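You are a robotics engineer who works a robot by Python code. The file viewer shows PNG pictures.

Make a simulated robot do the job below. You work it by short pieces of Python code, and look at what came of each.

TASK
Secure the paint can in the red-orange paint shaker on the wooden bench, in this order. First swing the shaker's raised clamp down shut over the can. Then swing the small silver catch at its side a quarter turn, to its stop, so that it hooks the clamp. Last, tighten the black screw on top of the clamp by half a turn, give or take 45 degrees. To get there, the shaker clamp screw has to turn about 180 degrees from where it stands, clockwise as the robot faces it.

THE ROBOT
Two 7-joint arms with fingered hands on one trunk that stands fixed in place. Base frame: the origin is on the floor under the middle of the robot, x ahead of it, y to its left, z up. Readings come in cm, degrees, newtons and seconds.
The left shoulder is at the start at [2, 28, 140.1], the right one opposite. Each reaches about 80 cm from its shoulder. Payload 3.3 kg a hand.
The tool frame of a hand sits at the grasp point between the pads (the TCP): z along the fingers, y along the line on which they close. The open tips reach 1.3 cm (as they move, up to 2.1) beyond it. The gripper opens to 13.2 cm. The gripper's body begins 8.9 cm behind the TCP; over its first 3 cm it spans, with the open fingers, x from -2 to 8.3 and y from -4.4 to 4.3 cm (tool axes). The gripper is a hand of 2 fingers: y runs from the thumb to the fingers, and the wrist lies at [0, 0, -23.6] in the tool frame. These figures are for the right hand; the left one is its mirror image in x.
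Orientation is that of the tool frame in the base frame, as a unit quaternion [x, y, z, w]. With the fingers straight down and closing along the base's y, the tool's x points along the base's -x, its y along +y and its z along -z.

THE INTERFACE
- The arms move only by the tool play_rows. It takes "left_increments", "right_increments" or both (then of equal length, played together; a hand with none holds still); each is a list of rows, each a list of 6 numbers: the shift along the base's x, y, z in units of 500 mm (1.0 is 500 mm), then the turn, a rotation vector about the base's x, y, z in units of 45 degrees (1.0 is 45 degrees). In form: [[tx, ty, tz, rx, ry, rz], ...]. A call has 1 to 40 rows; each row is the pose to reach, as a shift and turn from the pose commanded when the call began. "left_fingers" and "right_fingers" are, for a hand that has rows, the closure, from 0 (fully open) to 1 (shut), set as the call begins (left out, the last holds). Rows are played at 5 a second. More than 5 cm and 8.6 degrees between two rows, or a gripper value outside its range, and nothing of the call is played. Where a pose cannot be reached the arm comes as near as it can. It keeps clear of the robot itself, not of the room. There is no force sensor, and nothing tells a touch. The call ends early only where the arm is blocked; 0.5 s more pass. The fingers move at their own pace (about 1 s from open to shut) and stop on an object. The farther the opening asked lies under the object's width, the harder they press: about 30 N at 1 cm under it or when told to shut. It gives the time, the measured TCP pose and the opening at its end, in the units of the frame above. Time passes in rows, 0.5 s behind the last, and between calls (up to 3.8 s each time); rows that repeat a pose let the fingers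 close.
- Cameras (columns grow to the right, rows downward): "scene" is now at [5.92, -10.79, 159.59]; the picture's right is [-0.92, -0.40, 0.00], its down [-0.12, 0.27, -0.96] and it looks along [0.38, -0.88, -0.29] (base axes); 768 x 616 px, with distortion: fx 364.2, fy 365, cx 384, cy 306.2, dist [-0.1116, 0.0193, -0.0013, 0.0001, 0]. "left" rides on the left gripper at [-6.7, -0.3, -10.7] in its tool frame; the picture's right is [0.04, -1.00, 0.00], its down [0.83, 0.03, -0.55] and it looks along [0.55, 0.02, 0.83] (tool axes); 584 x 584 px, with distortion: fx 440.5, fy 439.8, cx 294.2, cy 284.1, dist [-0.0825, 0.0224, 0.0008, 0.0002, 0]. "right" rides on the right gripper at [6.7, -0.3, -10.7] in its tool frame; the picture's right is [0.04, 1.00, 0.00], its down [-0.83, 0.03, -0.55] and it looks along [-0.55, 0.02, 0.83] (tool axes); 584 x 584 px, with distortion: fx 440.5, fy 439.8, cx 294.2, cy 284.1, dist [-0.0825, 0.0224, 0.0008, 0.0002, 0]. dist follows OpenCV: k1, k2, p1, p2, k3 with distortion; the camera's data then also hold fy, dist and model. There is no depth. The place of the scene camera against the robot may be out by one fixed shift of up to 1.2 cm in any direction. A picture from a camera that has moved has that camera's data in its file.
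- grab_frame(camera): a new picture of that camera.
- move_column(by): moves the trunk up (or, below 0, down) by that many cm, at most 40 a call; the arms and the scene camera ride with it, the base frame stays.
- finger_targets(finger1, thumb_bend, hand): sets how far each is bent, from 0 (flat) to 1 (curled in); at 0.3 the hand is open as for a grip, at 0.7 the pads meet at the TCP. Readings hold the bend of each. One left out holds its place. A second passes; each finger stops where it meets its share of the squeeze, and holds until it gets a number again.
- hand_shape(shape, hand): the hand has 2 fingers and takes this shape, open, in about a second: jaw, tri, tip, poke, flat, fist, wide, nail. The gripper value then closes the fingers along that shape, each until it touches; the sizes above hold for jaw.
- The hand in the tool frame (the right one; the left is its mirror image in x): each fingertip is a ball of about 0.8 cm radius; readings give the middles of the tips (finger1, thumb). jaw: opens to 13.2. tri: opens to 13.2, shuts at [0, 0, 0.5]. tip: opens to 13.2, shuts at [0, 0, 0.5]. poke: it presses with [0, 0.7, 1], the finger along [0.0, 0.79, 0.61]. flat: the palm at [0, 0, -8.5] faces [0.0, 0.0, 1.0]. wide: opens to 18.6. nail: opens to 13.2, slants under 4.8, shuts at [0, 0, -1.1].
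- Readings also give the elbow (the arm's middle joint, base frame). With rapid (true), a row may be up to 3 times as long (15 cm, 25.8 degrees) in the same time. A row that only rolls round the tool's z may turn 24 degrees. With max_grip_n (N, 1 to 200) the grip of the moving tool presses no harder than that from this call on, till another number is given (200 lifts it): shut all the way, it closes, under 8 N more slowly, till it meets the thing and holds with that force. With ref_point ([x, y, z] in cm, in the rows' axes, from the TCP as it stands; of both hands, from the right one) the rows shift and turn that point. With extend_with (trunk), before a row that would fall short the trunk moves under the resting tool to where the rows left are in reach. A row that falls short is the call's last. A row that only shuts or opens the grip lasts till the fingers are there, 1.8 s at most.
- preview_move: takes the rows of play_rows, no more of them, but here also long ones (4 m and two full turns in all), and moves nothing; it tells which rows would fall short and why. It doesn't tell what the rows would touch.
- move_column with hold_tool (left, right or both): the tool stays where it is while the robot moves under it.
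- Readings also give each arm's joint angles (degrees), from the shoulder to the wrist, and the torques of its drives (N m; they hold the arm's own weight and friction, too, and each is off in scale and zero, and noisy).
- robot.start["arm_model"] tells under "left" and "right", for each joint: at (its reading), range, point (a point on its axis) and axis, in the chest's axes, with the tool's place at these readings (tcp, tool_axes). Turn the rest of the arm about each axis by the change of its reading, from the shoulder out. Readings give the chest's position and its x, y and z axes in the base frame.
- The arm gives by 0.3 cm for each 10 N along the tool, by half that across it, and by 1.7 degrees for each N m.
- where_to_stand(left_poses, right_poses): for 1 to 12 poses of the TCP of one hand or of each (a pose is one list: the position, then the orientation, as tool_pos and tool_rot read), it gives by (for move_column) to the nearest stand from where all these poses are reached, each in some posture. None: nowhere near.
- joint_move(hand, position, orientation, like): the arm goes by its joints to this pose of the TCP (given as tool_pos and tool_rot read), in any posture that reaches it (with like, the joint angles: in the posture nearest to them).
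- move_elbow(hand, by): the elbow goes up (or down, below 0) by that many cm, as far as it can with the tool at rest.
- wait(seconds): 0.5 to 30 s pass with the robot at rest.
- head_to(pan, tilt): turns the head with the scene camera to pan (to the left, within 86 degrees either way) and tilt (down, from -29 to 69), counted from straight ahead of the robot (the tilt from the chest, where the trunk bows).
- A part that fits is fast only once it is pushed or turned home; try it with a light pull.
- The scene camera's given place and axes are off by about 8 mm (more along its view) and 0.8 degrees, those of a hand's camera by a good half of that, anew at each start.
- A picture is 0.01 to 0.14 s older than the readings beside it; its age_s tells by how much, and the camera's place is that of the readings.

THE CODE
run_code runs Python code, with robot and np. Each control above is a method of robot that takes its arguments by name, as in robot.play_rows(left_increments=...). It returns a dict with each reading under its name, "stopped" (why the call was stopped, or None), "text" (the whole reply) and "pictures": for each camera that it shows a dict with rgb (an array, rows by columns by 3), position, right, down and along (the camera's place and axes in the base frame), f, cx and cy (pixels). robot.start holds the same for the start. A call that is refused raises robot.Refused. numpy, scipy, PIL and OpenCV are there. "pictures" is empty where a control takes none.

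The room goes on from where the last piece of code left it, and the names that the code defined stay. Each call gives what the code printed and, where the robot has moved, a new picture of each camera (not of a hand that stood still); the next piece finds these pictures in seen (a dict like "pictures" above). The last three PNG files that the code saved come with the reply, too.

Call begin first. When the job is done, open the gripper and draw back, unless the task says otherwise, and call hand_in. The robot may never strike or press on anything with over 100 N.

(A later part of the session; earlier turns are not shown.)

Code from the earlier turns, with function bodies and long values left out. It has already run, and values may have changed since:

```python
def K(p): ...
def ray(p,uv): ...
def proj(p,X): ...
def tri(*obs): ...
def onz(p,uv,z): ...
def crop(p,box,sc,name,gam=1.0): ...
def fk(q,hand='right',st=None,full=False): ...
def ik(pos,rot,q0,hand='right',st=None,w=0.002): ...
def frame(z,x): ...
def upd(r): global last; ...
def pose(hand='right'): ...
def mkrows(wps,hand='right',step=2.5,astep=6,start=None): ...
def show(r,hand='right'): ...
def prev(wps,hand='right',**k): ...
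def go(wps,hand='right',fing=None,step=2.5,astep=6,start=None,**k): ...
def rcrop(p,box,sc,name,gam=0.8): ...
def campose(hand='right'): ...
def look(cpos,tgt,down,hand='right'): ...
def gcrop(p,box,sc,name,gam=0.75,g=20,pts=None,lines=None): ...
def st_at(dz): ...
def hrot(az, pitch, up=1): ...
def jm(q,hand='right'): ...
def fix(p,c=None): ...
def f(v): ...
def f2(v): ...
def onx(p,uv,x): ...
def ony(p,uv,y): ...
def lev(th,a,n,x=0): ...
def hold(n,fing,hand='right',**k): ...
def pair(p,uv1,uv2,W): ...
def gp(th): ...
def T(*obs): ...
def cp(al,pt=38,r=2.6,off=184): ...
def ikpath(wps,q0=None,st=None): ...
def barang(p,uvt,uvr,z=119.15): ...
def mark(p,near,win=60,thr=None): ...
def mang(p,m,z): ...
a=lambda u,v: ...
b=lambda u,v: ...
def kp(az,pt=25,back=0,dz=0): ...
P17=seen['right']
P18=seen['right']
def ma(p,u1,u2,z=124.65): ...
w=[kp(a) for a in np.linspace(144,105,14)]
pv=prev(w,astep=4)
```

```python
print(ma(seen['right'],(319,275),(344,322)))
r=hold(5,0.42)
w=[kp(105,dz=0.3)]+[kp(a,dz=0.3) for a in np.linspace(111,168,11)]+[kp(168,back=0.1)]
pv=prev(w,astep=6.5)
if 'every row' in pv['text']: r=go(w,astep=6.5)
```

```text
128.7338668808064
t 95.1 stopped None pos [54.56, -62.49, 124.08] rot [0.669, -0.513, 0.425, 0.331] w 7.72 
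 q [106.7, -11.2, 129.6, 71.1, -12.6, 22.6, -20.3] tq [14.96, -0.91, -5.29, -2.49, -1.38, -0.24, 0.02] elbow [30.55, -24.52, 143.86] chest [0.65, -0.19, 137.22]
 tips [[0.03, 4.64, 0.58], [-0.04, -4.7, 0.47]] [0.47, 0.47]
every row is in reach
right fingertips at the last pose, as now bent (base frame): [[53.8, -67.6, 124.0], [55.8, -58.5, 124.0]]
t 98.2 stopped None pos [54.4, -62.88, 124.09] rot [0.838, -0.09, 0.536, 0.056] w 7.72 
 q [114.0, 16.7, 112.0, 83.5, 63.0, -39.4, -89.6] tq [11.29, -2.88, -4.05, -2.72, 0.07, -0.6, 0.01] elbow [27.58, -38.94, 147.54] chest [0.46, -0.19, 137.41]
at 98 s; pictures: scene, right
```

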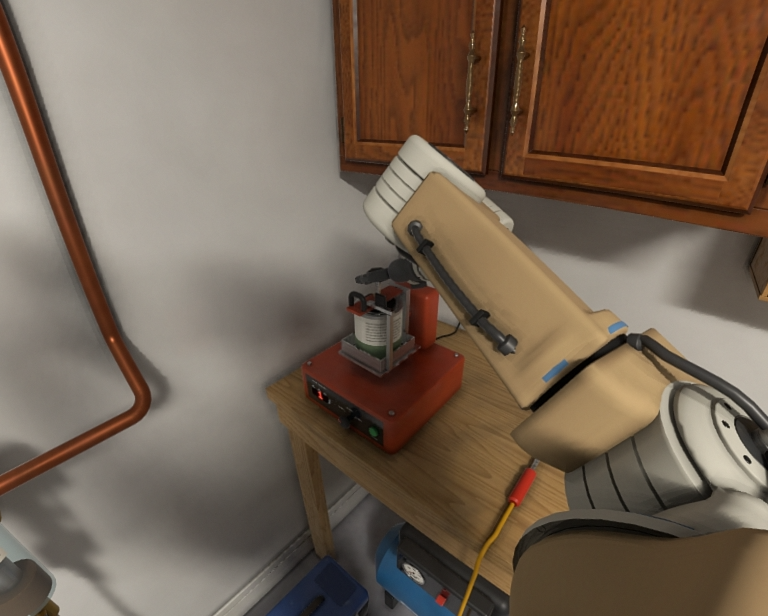

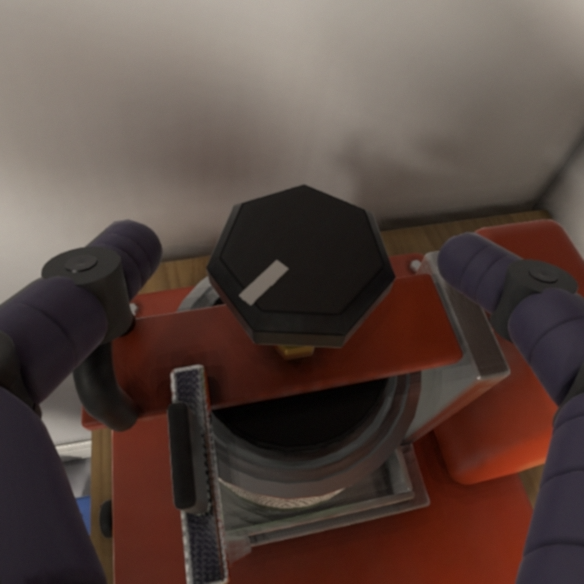

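```python
print(ma(seen['right'],(283,264),(245,301)))
KC=np.array([54.8,-63.0,123.8])
r=hold(6,0.85,max_grip_n=20)
w=[kp(a) for a in np.linspace(165,105,21)]
pv=prev(w,astep=4)
if 'every row' in pv['text']: r=go(w,astep=4)
```

```text
129.7908550939004
t 100.3 stopped None pos [54.32, -62.99, 124.15] rot [0.839, -0.09, 0.535, 0.055] w 4.29 
 q [114.0, 16.8, 112.0, 83.4, 63.0, -39.4, -89.6] tq [11.84, -2.71, -4.68, -2.27, -0.31, -0.77, 0.02] elbow [27.58, -38.94, 147.54] chest [0.47, -0.2, 137.41]
 tips [[0.0, 2.87, 0.5], [0.01, -3.16, 0.52]] [0.58, 0.56]
every row is in reach
right fingertips at the last pose, as now bent (base frame): [[52.1, -63.7, 123.8], [57.9, -62.1, 123.8]]
t 104.9 stopped None pos [54.69, -62.99, 124.13] rot [0.669, -0.512, 0.428, 0.328] w 4.05 
 q [106.7, -11.0, 129.7, 71.5, -12.7, 21.5, -20.2] tq [13.71, -3.15, -2.9, -3.2, -0.12, 0.06, 0.09] elbow [30.42, -24.58, 143.83] chest [0.54, -0.46, 137.42]
at 105 s; pictures: scene, right
```

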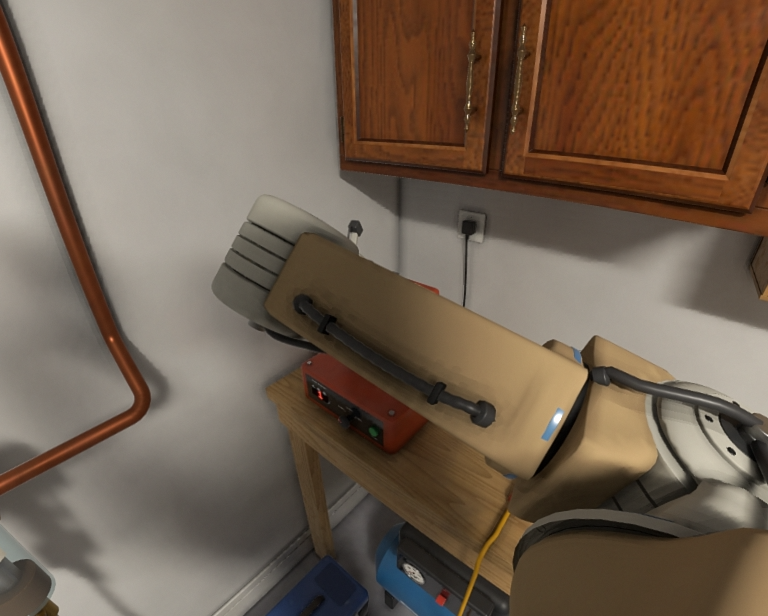

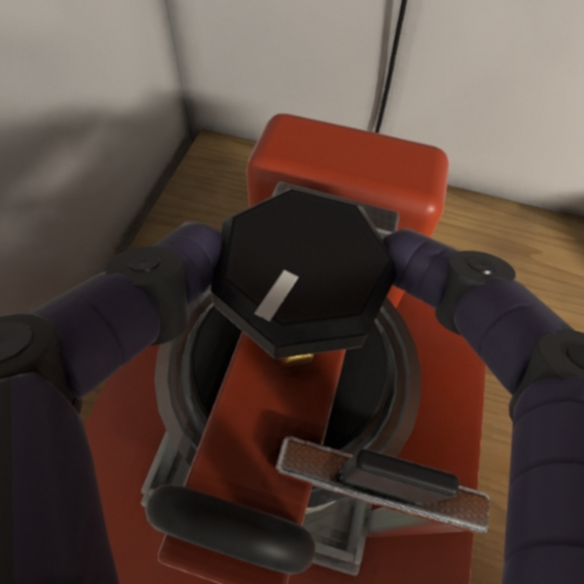

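```python
m=ma(seen['right'],(291,273),(262,317));print(m)
r=hold(5,0.42)
A=m-12.9+102.9;print(A)
KC=np.array([54.8,-63.0,123.72])
w=[kp(105,dz=0.3)]+[kp(a,dz=0.3) for a in np.linspace(111,A,11)]+[kp(A,back=0.1)]
pv=prev(w,astep=6.5)
if 'every row' in pv['text']: r=go(w,astep=6.5)
```

```text
77.80787113028656
t 106.9 stopped None pos [54.77, -62.61, 123.98] rot [0.671, -0.511, 0.427, 0.327] w 7.75 
 q [106.7, -11.1, 129.8, 71.4, -12.5, 21.8, -20.2] tq [14.99, -0.84, -5.35, -2.54, -1.37, -0.25, 0.04] elbow [30.27, -24.34, 144.04] chest [0.53, -0.17, 137.31]
 tips [[0.09, 4.63, 0.67], [0.01, -4.67, 0.47]] [0.47, 0.47]
167.80787113028657
every row is in reach
right fingertips at the last pose, as now bent (base frame): [[53.8, -67.4, 123.8], [55.7, -58.3, 123.8]]
t 110.0 stopped None pos [54.21, -62.72, 124.1] rot [0.839, -0.091, 0.533, 0.059] w 7.75 
 q [113.5, 15.4, 110.8, 84.6, 63.3, -40.1, -88.8] tq [11.29, -2.81, -4.36, -2.43, 0.06, -0.64, 0.09] elbow [27.76, -38.24, 147.09] chest [0.46, -0.22, 137.34]
at 110 s; pictures: scene, right
```

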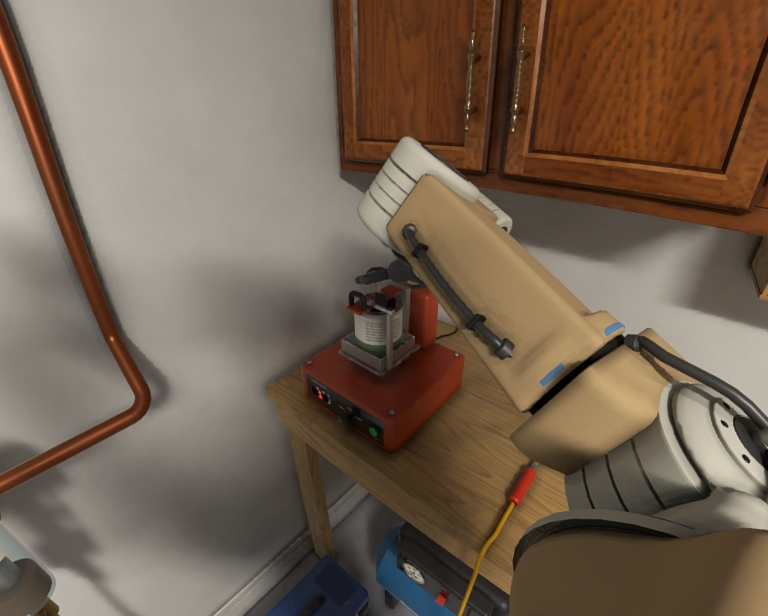

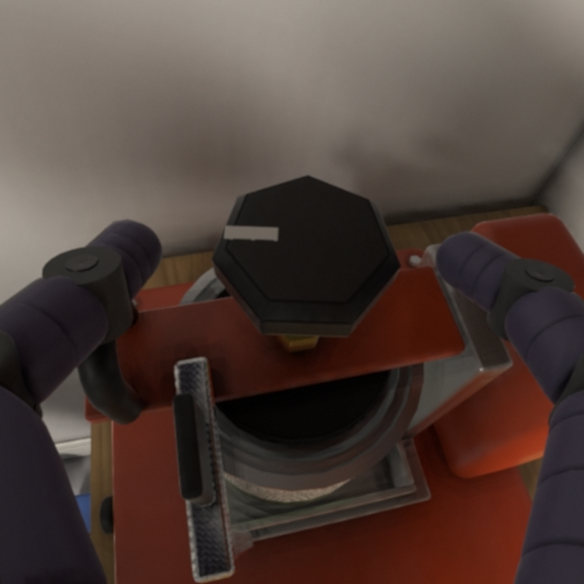

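```python
print(ma(seen['right'],(278,234),(225,232)))
r=go([kp(A,back=0.1)],step=0.5)
r=hold(6,0.85,max_grip_n=20)
w=[kp(a) for a in np.linspace(165,105,21)]
pv=prev(w,astep=4)
if 'every row' in pv['text']: r=go(w,astep=4)
```

```text
77.51506739846042
t 110.4 stopped None pos [54.26, -63.07, 123.96] rot [0.84, -0.089, 0.532, 0.057] w 7.75 
 q [113.1, 16.4, 110.8, 83.1, 63.8, -39.8, -88.8] tq [11.56, -3.29, -4.53, -2.41, 0.03, -0.67, -0.01] elbow [27.53, -38.67, 146.89] chest [0.55, -0.16, 137.24]
t 112.6 stopped None pos [54.21, -62.88, 123.88] rot [0.84, -0.087, 0.532, 0.055] w 4.26 
 q [113.1, 16.5, 110.8, 83.0, 63.9, -39.9, -88.9] tq [12.16, -1.89, -5.34, -1.98, -0.76, -0.9, 0.07] elbow [27.47, -38.8, 146.73] chest [0.6, -0.05, 137.2]
 tips [[-0.02, 2.81, 0.47], [-0.03, -3.08, 0.4]] [0.58, 0.56]
every row is in reach
right fingertips at the last pose, as now bent (base frame): [[52.2, -63.8, 123.7], [57.8, -62.2, 123.8]]
t 117.1 stopped None pos [54.75, -62.71, 123.89] rot [0.667, -0.516, 0.427, 0.327] w 4.09 
 q [106.8, -10.6, 130.6, 70.9, -13.7, 21.9, -20.4] tq [14.66, -2.42, -4.14, -3.09, -0.94, -0.18, 0.08] elbow [30.11, -24.56, 143.8] chest [0.56, -0.26, 137.13]
at 117 s; pictures: scene, right
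```

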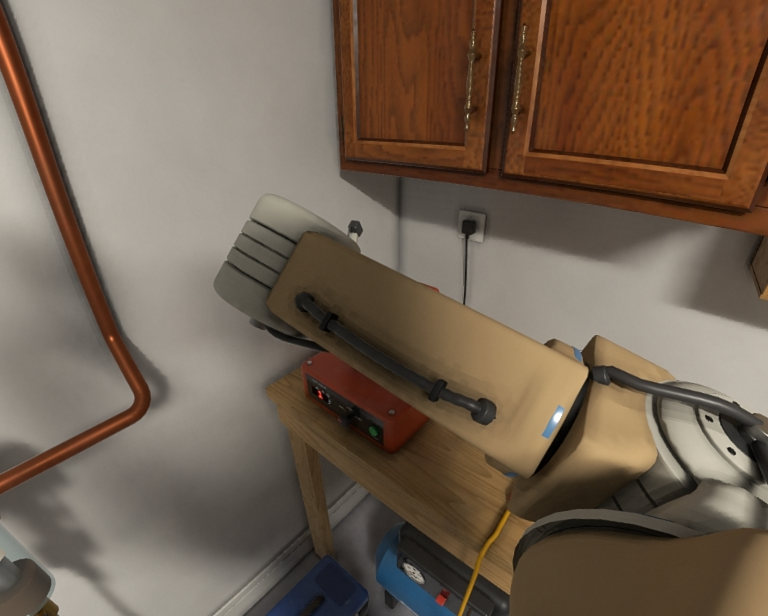

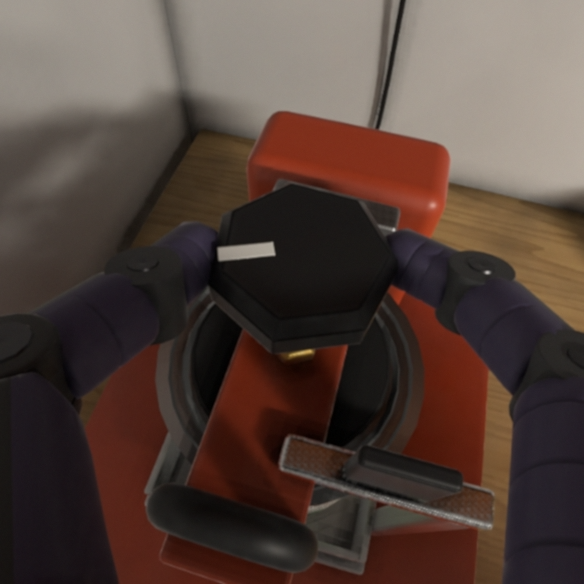

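```python
m=ma(seen['right'],(274,249),(218,254));print(m)
r=hold(5,0.42)
A=m-12.9+154.3;print(A)
KC=np.array([54.8,-63.0,123.7])
w=[kp(105,dz=0.3)]+[kp(a,dz=0.3) for a in np.linspace(111,A,11)]+[kp(A,back=0.1)]*2
pv=prev(w,astep=6.5)
assert 'every row' in pv['text'] and 150<A<175
r=go(w,astep=6.5)
r=go([kp(A,back=0.1)],step=0.5)
r=hold(6,0.85,max_grip_n=20)
r=go([kp(a) for a in np.linspace(A-2.5,A-m-7,12)],astep=4)
```

```text
23.483027458247005
t 119.1 stopped None pos [54.81, -62.78, 123.92] rot [0.668, -0.515, 0.428, 0.326] w 7.65 
 q [106.8, -10.6, 130.6, 70.8, -13.6, 22.0, -20.4] tq [15.08, -0.88, -5.3, -2.63, -1.36, -0.24, 0.02] elbow [30.31, -24.73, 143.74] chest [0.57, -0.23, 137.17]
 tips [[-0.02, 4.64, 0.46], [0.01, -4.76, 0.56]] [0.47, 0.47]
164.88302745824703
every row is in reach
right fingertips at the last pose, as now bent (base frame): [[53.4, -67.3, 123.8], [55.9, -58.3, 123.8]]
t 122.4 stopped None pos [54.2, -62.78, 123.98] rot [0.836, -0.111, 0.532, 0.073] w 7.64 
 q [112.2, 12.2, 109.7, 87.3, 60.2, -42.4, -84.0] tq [11.74, -2.6, -4.46, -2.07, -0.09, -0.82, 0.0] elbow [28.33, -36.76, 147.1] chest [0.51, -0.34, 137.05]
t 122.8 stopped None pos [54.23, -62.86, 124.0] rot [0.836, -0.11, 0.533, 0.073] w 7.64 
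 q [112.1, 12.3, 109.8, 86.9, 60.0, -42.3, -83.7] tq [11.7, -2.39, -4.54, -2.35, -0.18, -0.69, 0.05] elbow [28.33, -36.76, 147.1] chest [0.51, -0.34, 137.05]
t 125.0 stopped None pos [54.24, -62.83, 123.97] rot [0.836, -0.111, 0.533, 0.073] w 4.2 
 q [112.1, 12.3, 109.8, 86.9, 60.0, -42.3, -83.7] tq [12.22, -1.71, -5.49, -1.89, -0.63, -0.84, 0.02] elbow [28.14, -36.73, 146.64] chest [0.53, -0.31, 137.05]
 tips [[-0.03, 2.89, 0.51], [-0.05, -3.12, 0.54]] [0.58, 0.56]
t 127.9 stopped None pos [54.53, -62.86, 123.89] rot [0.778, -0.328, 0.496, 0.203] w 4.14 
 q [114.4, -8.2, 125.5, 95.6, 7.7, -23.9, -38.9] tq [12.77, -2.96, -4.48, -2.06, -0.61, -0.47, 0.09] elbow [29.07, -26.12, 147.89] chest [0.6, -0.25, 137.4]
at 128 s; pictures: scene, right
```

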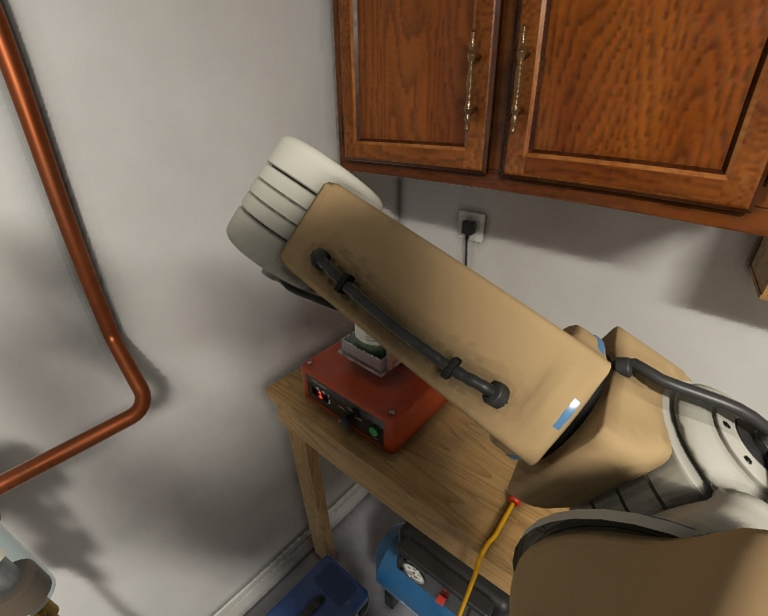

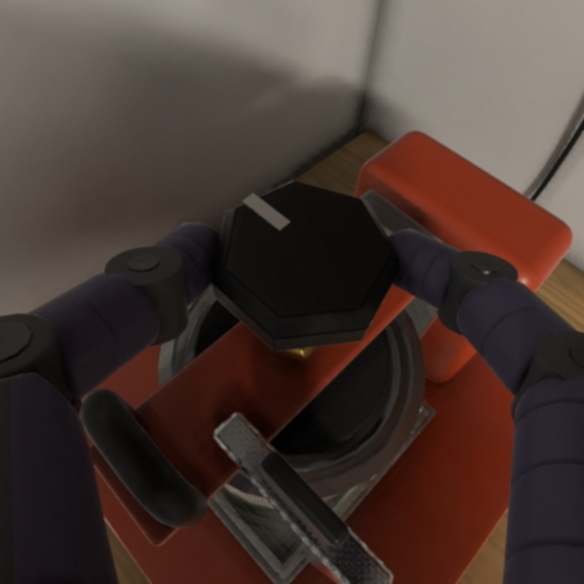

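```python
print(ma(seen['right'],(286,226),(247,197)))
r=hold(5,0.4)
p0,r0=pose()
w=[(p0+np.array([0,0,1.0])-3*r0[:,2],r0),(p0+np.array([0,0,2])-9*r0[:,2],r0)]
pv=prev(w)
if 'every row' in pv['text']: r=go(w,step=1.5)
```

```text
2.9054491425917846
t 129.8 stopped None pos [54.5, -62.73, 123.96] rot [0.777, -0.329, 0.496, 0.204] w 7.91 
 q [114.4, -8.2, 125.5, 95.7, 7.7, -23.8, -38.8] tq [13.34, -1.56, -5.29, -2.28, -1.11, -0.48, 0.04] elbow [29.31, -25.9, 148.07] chest [0.55, -0.09, 137.35]
 tips [[-0.06, 4.84, 0.51], [0.02, -4.75, 0.52]] [0.46, 0.46]
every row is in reach
right fingertips at the last pose, as now bent (base frame): [[45.7, -60.6, 129.5], [52.6, -53.8, 129.5]]
t 133.4 stopped None pos [48.72, -56.75, 129.66] rot [0.778, -0.328, 0.496, 0.203] w 7.91 
 q [70.9, -18.0, 44.6, 112.9, 73.0, -40.1, -17.7] tq [12.81, 0.66, -5.19, 0.86, -1.16, -0.11, -0.01] elbow [29.3, -20.89, 130.21] chest [0.52, -0.22, 137.59]
at 133 s; pictures: scene, right
```

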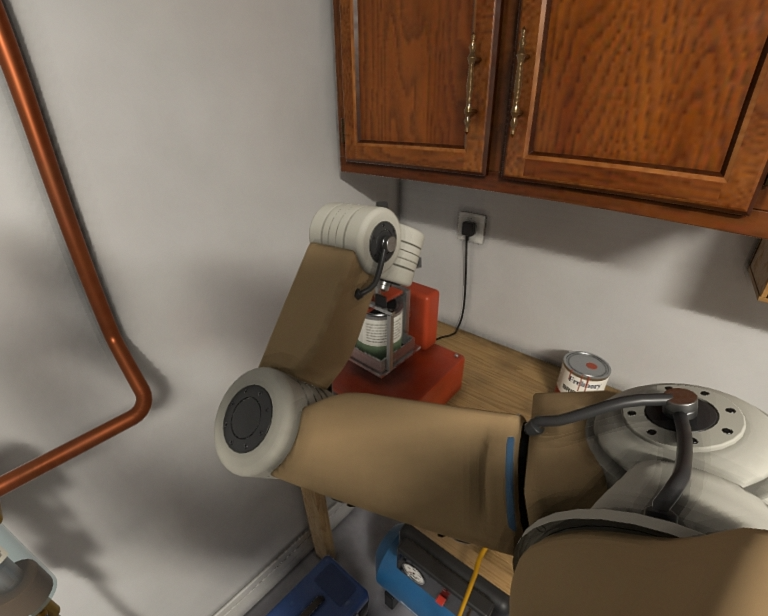

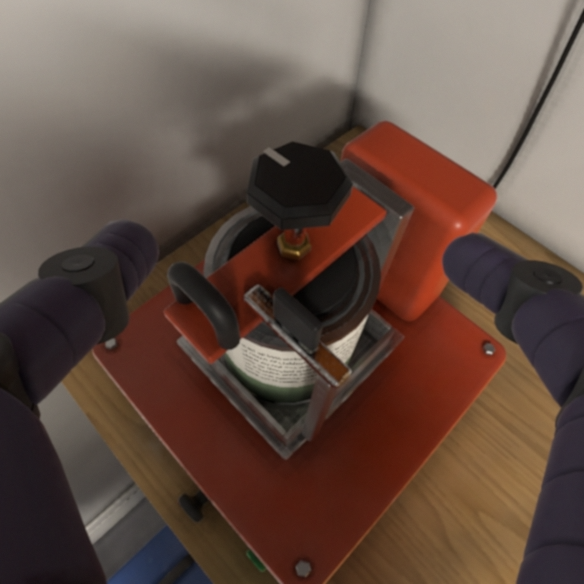

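```python
PF=seen['right']
print('mark',ma(PF,(287,164),(265,149)),'catch',barang(PF,(253,291),(343,380)))
w=[((52,-47,135),hrot(135,20)),((58,-40,137),hrot(150,15))]
pv=prev(w)
if 'every row' in pv['text']: r=go(w,step=2,astep=4,fing=0.0)
r=upd(robot.wait(seconds=2))
```

```text
mark 2.4585755465264962 catch (np.float64(-1.5410177865472723), array([ 53.87, -59.1 , 119.15]), array([ 47.16, -58.92, 119.15]))
right hand would fall short: row 4, 5, 6, 7, 8, 9 (row 4: the arm would meet the robot's body; short by 2.3 cm and 1.0 degrees; another posture of the arm reaches the last pose; with extend_with the robot looks for a place from which the rows are in reach)
right fingertips at the last pose, as now bent (base frame): [[56.1, -44.5, 136.9], [60.9, -36.2, 136.9]]
at 135 s; pictures: scene
```

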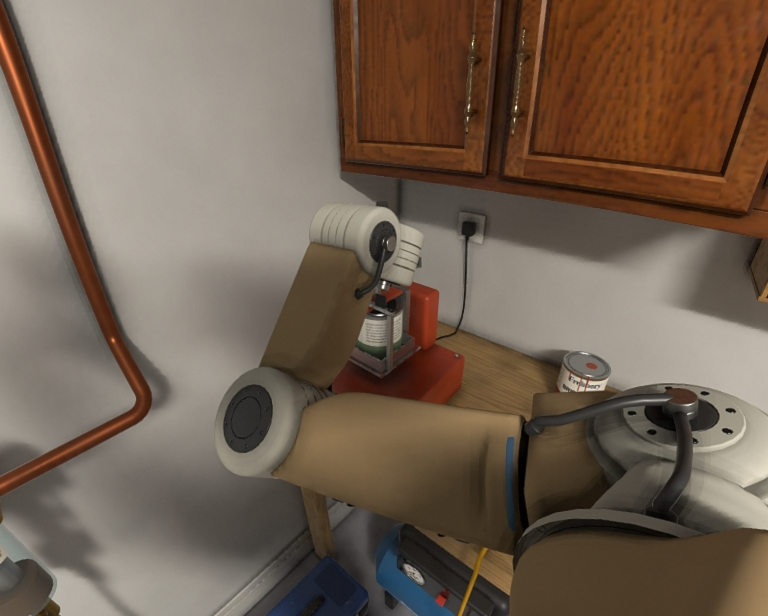

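```python
gcrop(PF,(150,130,420,420),4,'a.png',gam=0.7,g=0,lines=[[(47.4,-59.05,119.15),(54.05,-59.05,119.15)]])
for w in ([((53,-55,137),hrot(140,10)),((60,-45,140),hrot(165,5))],[((54,-55,138),hrot(140,10)),((63,-46,141),hrot(160,5))]):
    pv=prev(w)
    if 'every row' in pv['text']:
        r=go(w,step=2,astep=4);r=hold(4,0.0);break
```

```text
every row is in reach
right fingertips at the last pose, as now bent (base frame): [[59.3, -49.9, 140.0], [61.8, -40.6, 140.0]]
t 138.4 stopped None pos [60.05, -45.02, 140.01] rot [0.731, -0.096, 0.669, 0.09] w 7.91 
 q [57.1, -13.6, 29.2, 109.2, 27.9, -68.1, 32.6] tq [12.62, -0.33, -3.81, 2.35, -0.92, 0.47, 0.08] elbow [27.55, -22.53, 123.54] chest [0.42, -0.07, 137.32]
t 139.9 stopped None pos [60.05, -45.04, 140.02] rot [0.732, -0.095, 0.669, 0.089] w 13.06 
 q [57.2, -13.7, 29.5, 109.2, 27.7, -68.2, 32.5] tq [12.58, 0.32, -3.85, 2.64, -0.97, 0.44, 0.03] elbow [27.25, -22.51, 124.0] chest [0.42, -0.07, 137.32]
 tips [[0.03, 7.36, 0.49], [-0.05, -7.37, 0.37]] [0.3, 0.31]
at 140 s; pictures: scene, right, a.png
```

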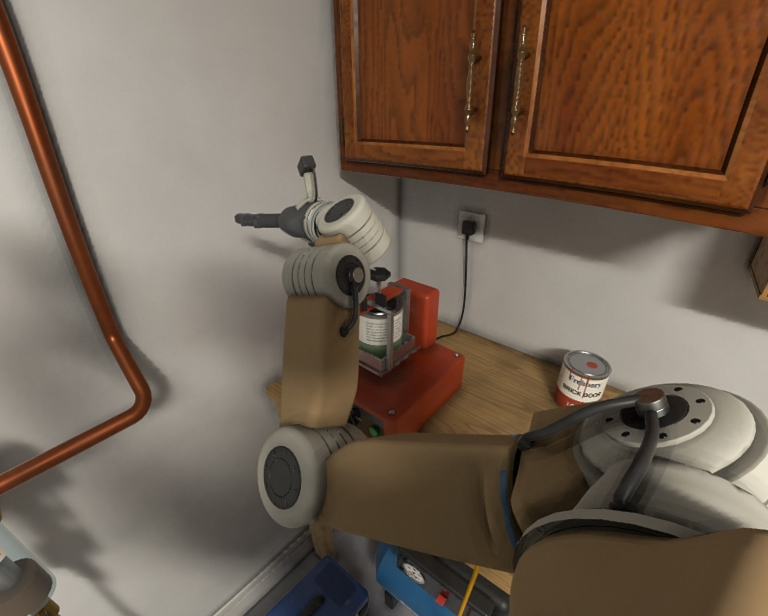

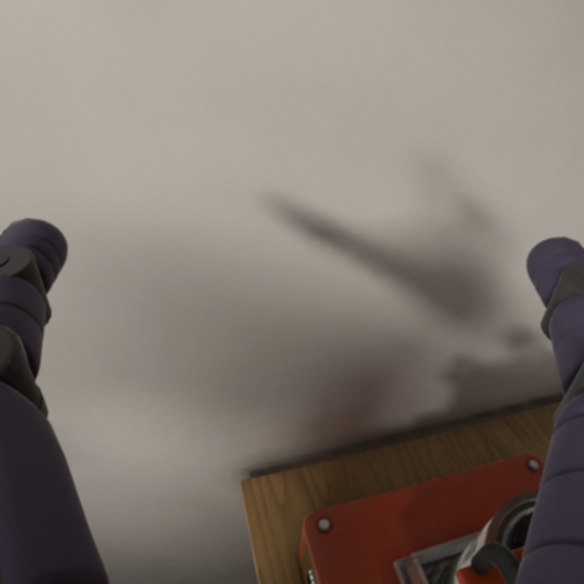

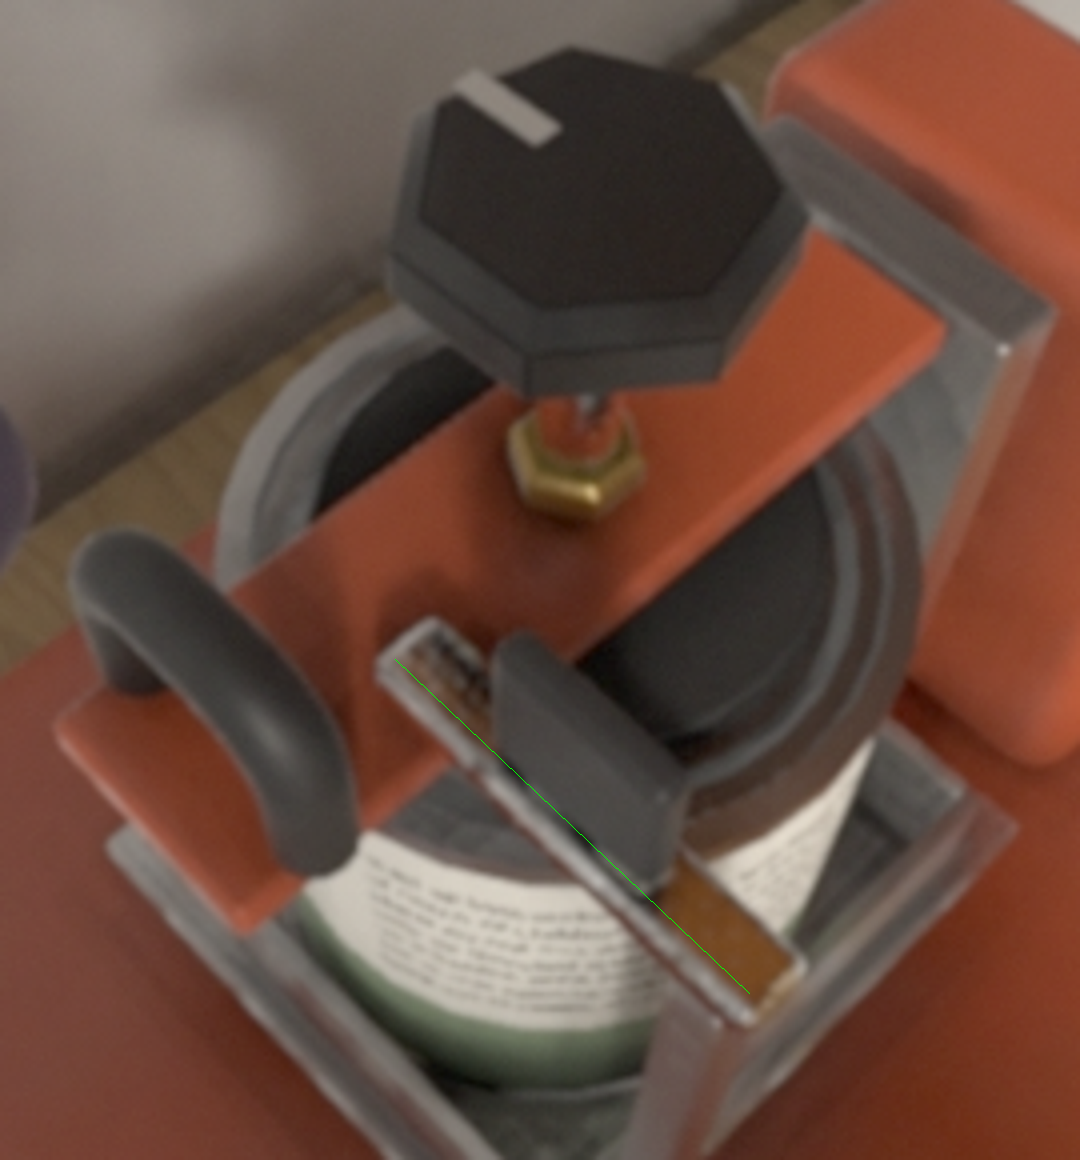

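Request:
hand_in()

```text
Handed in.
```

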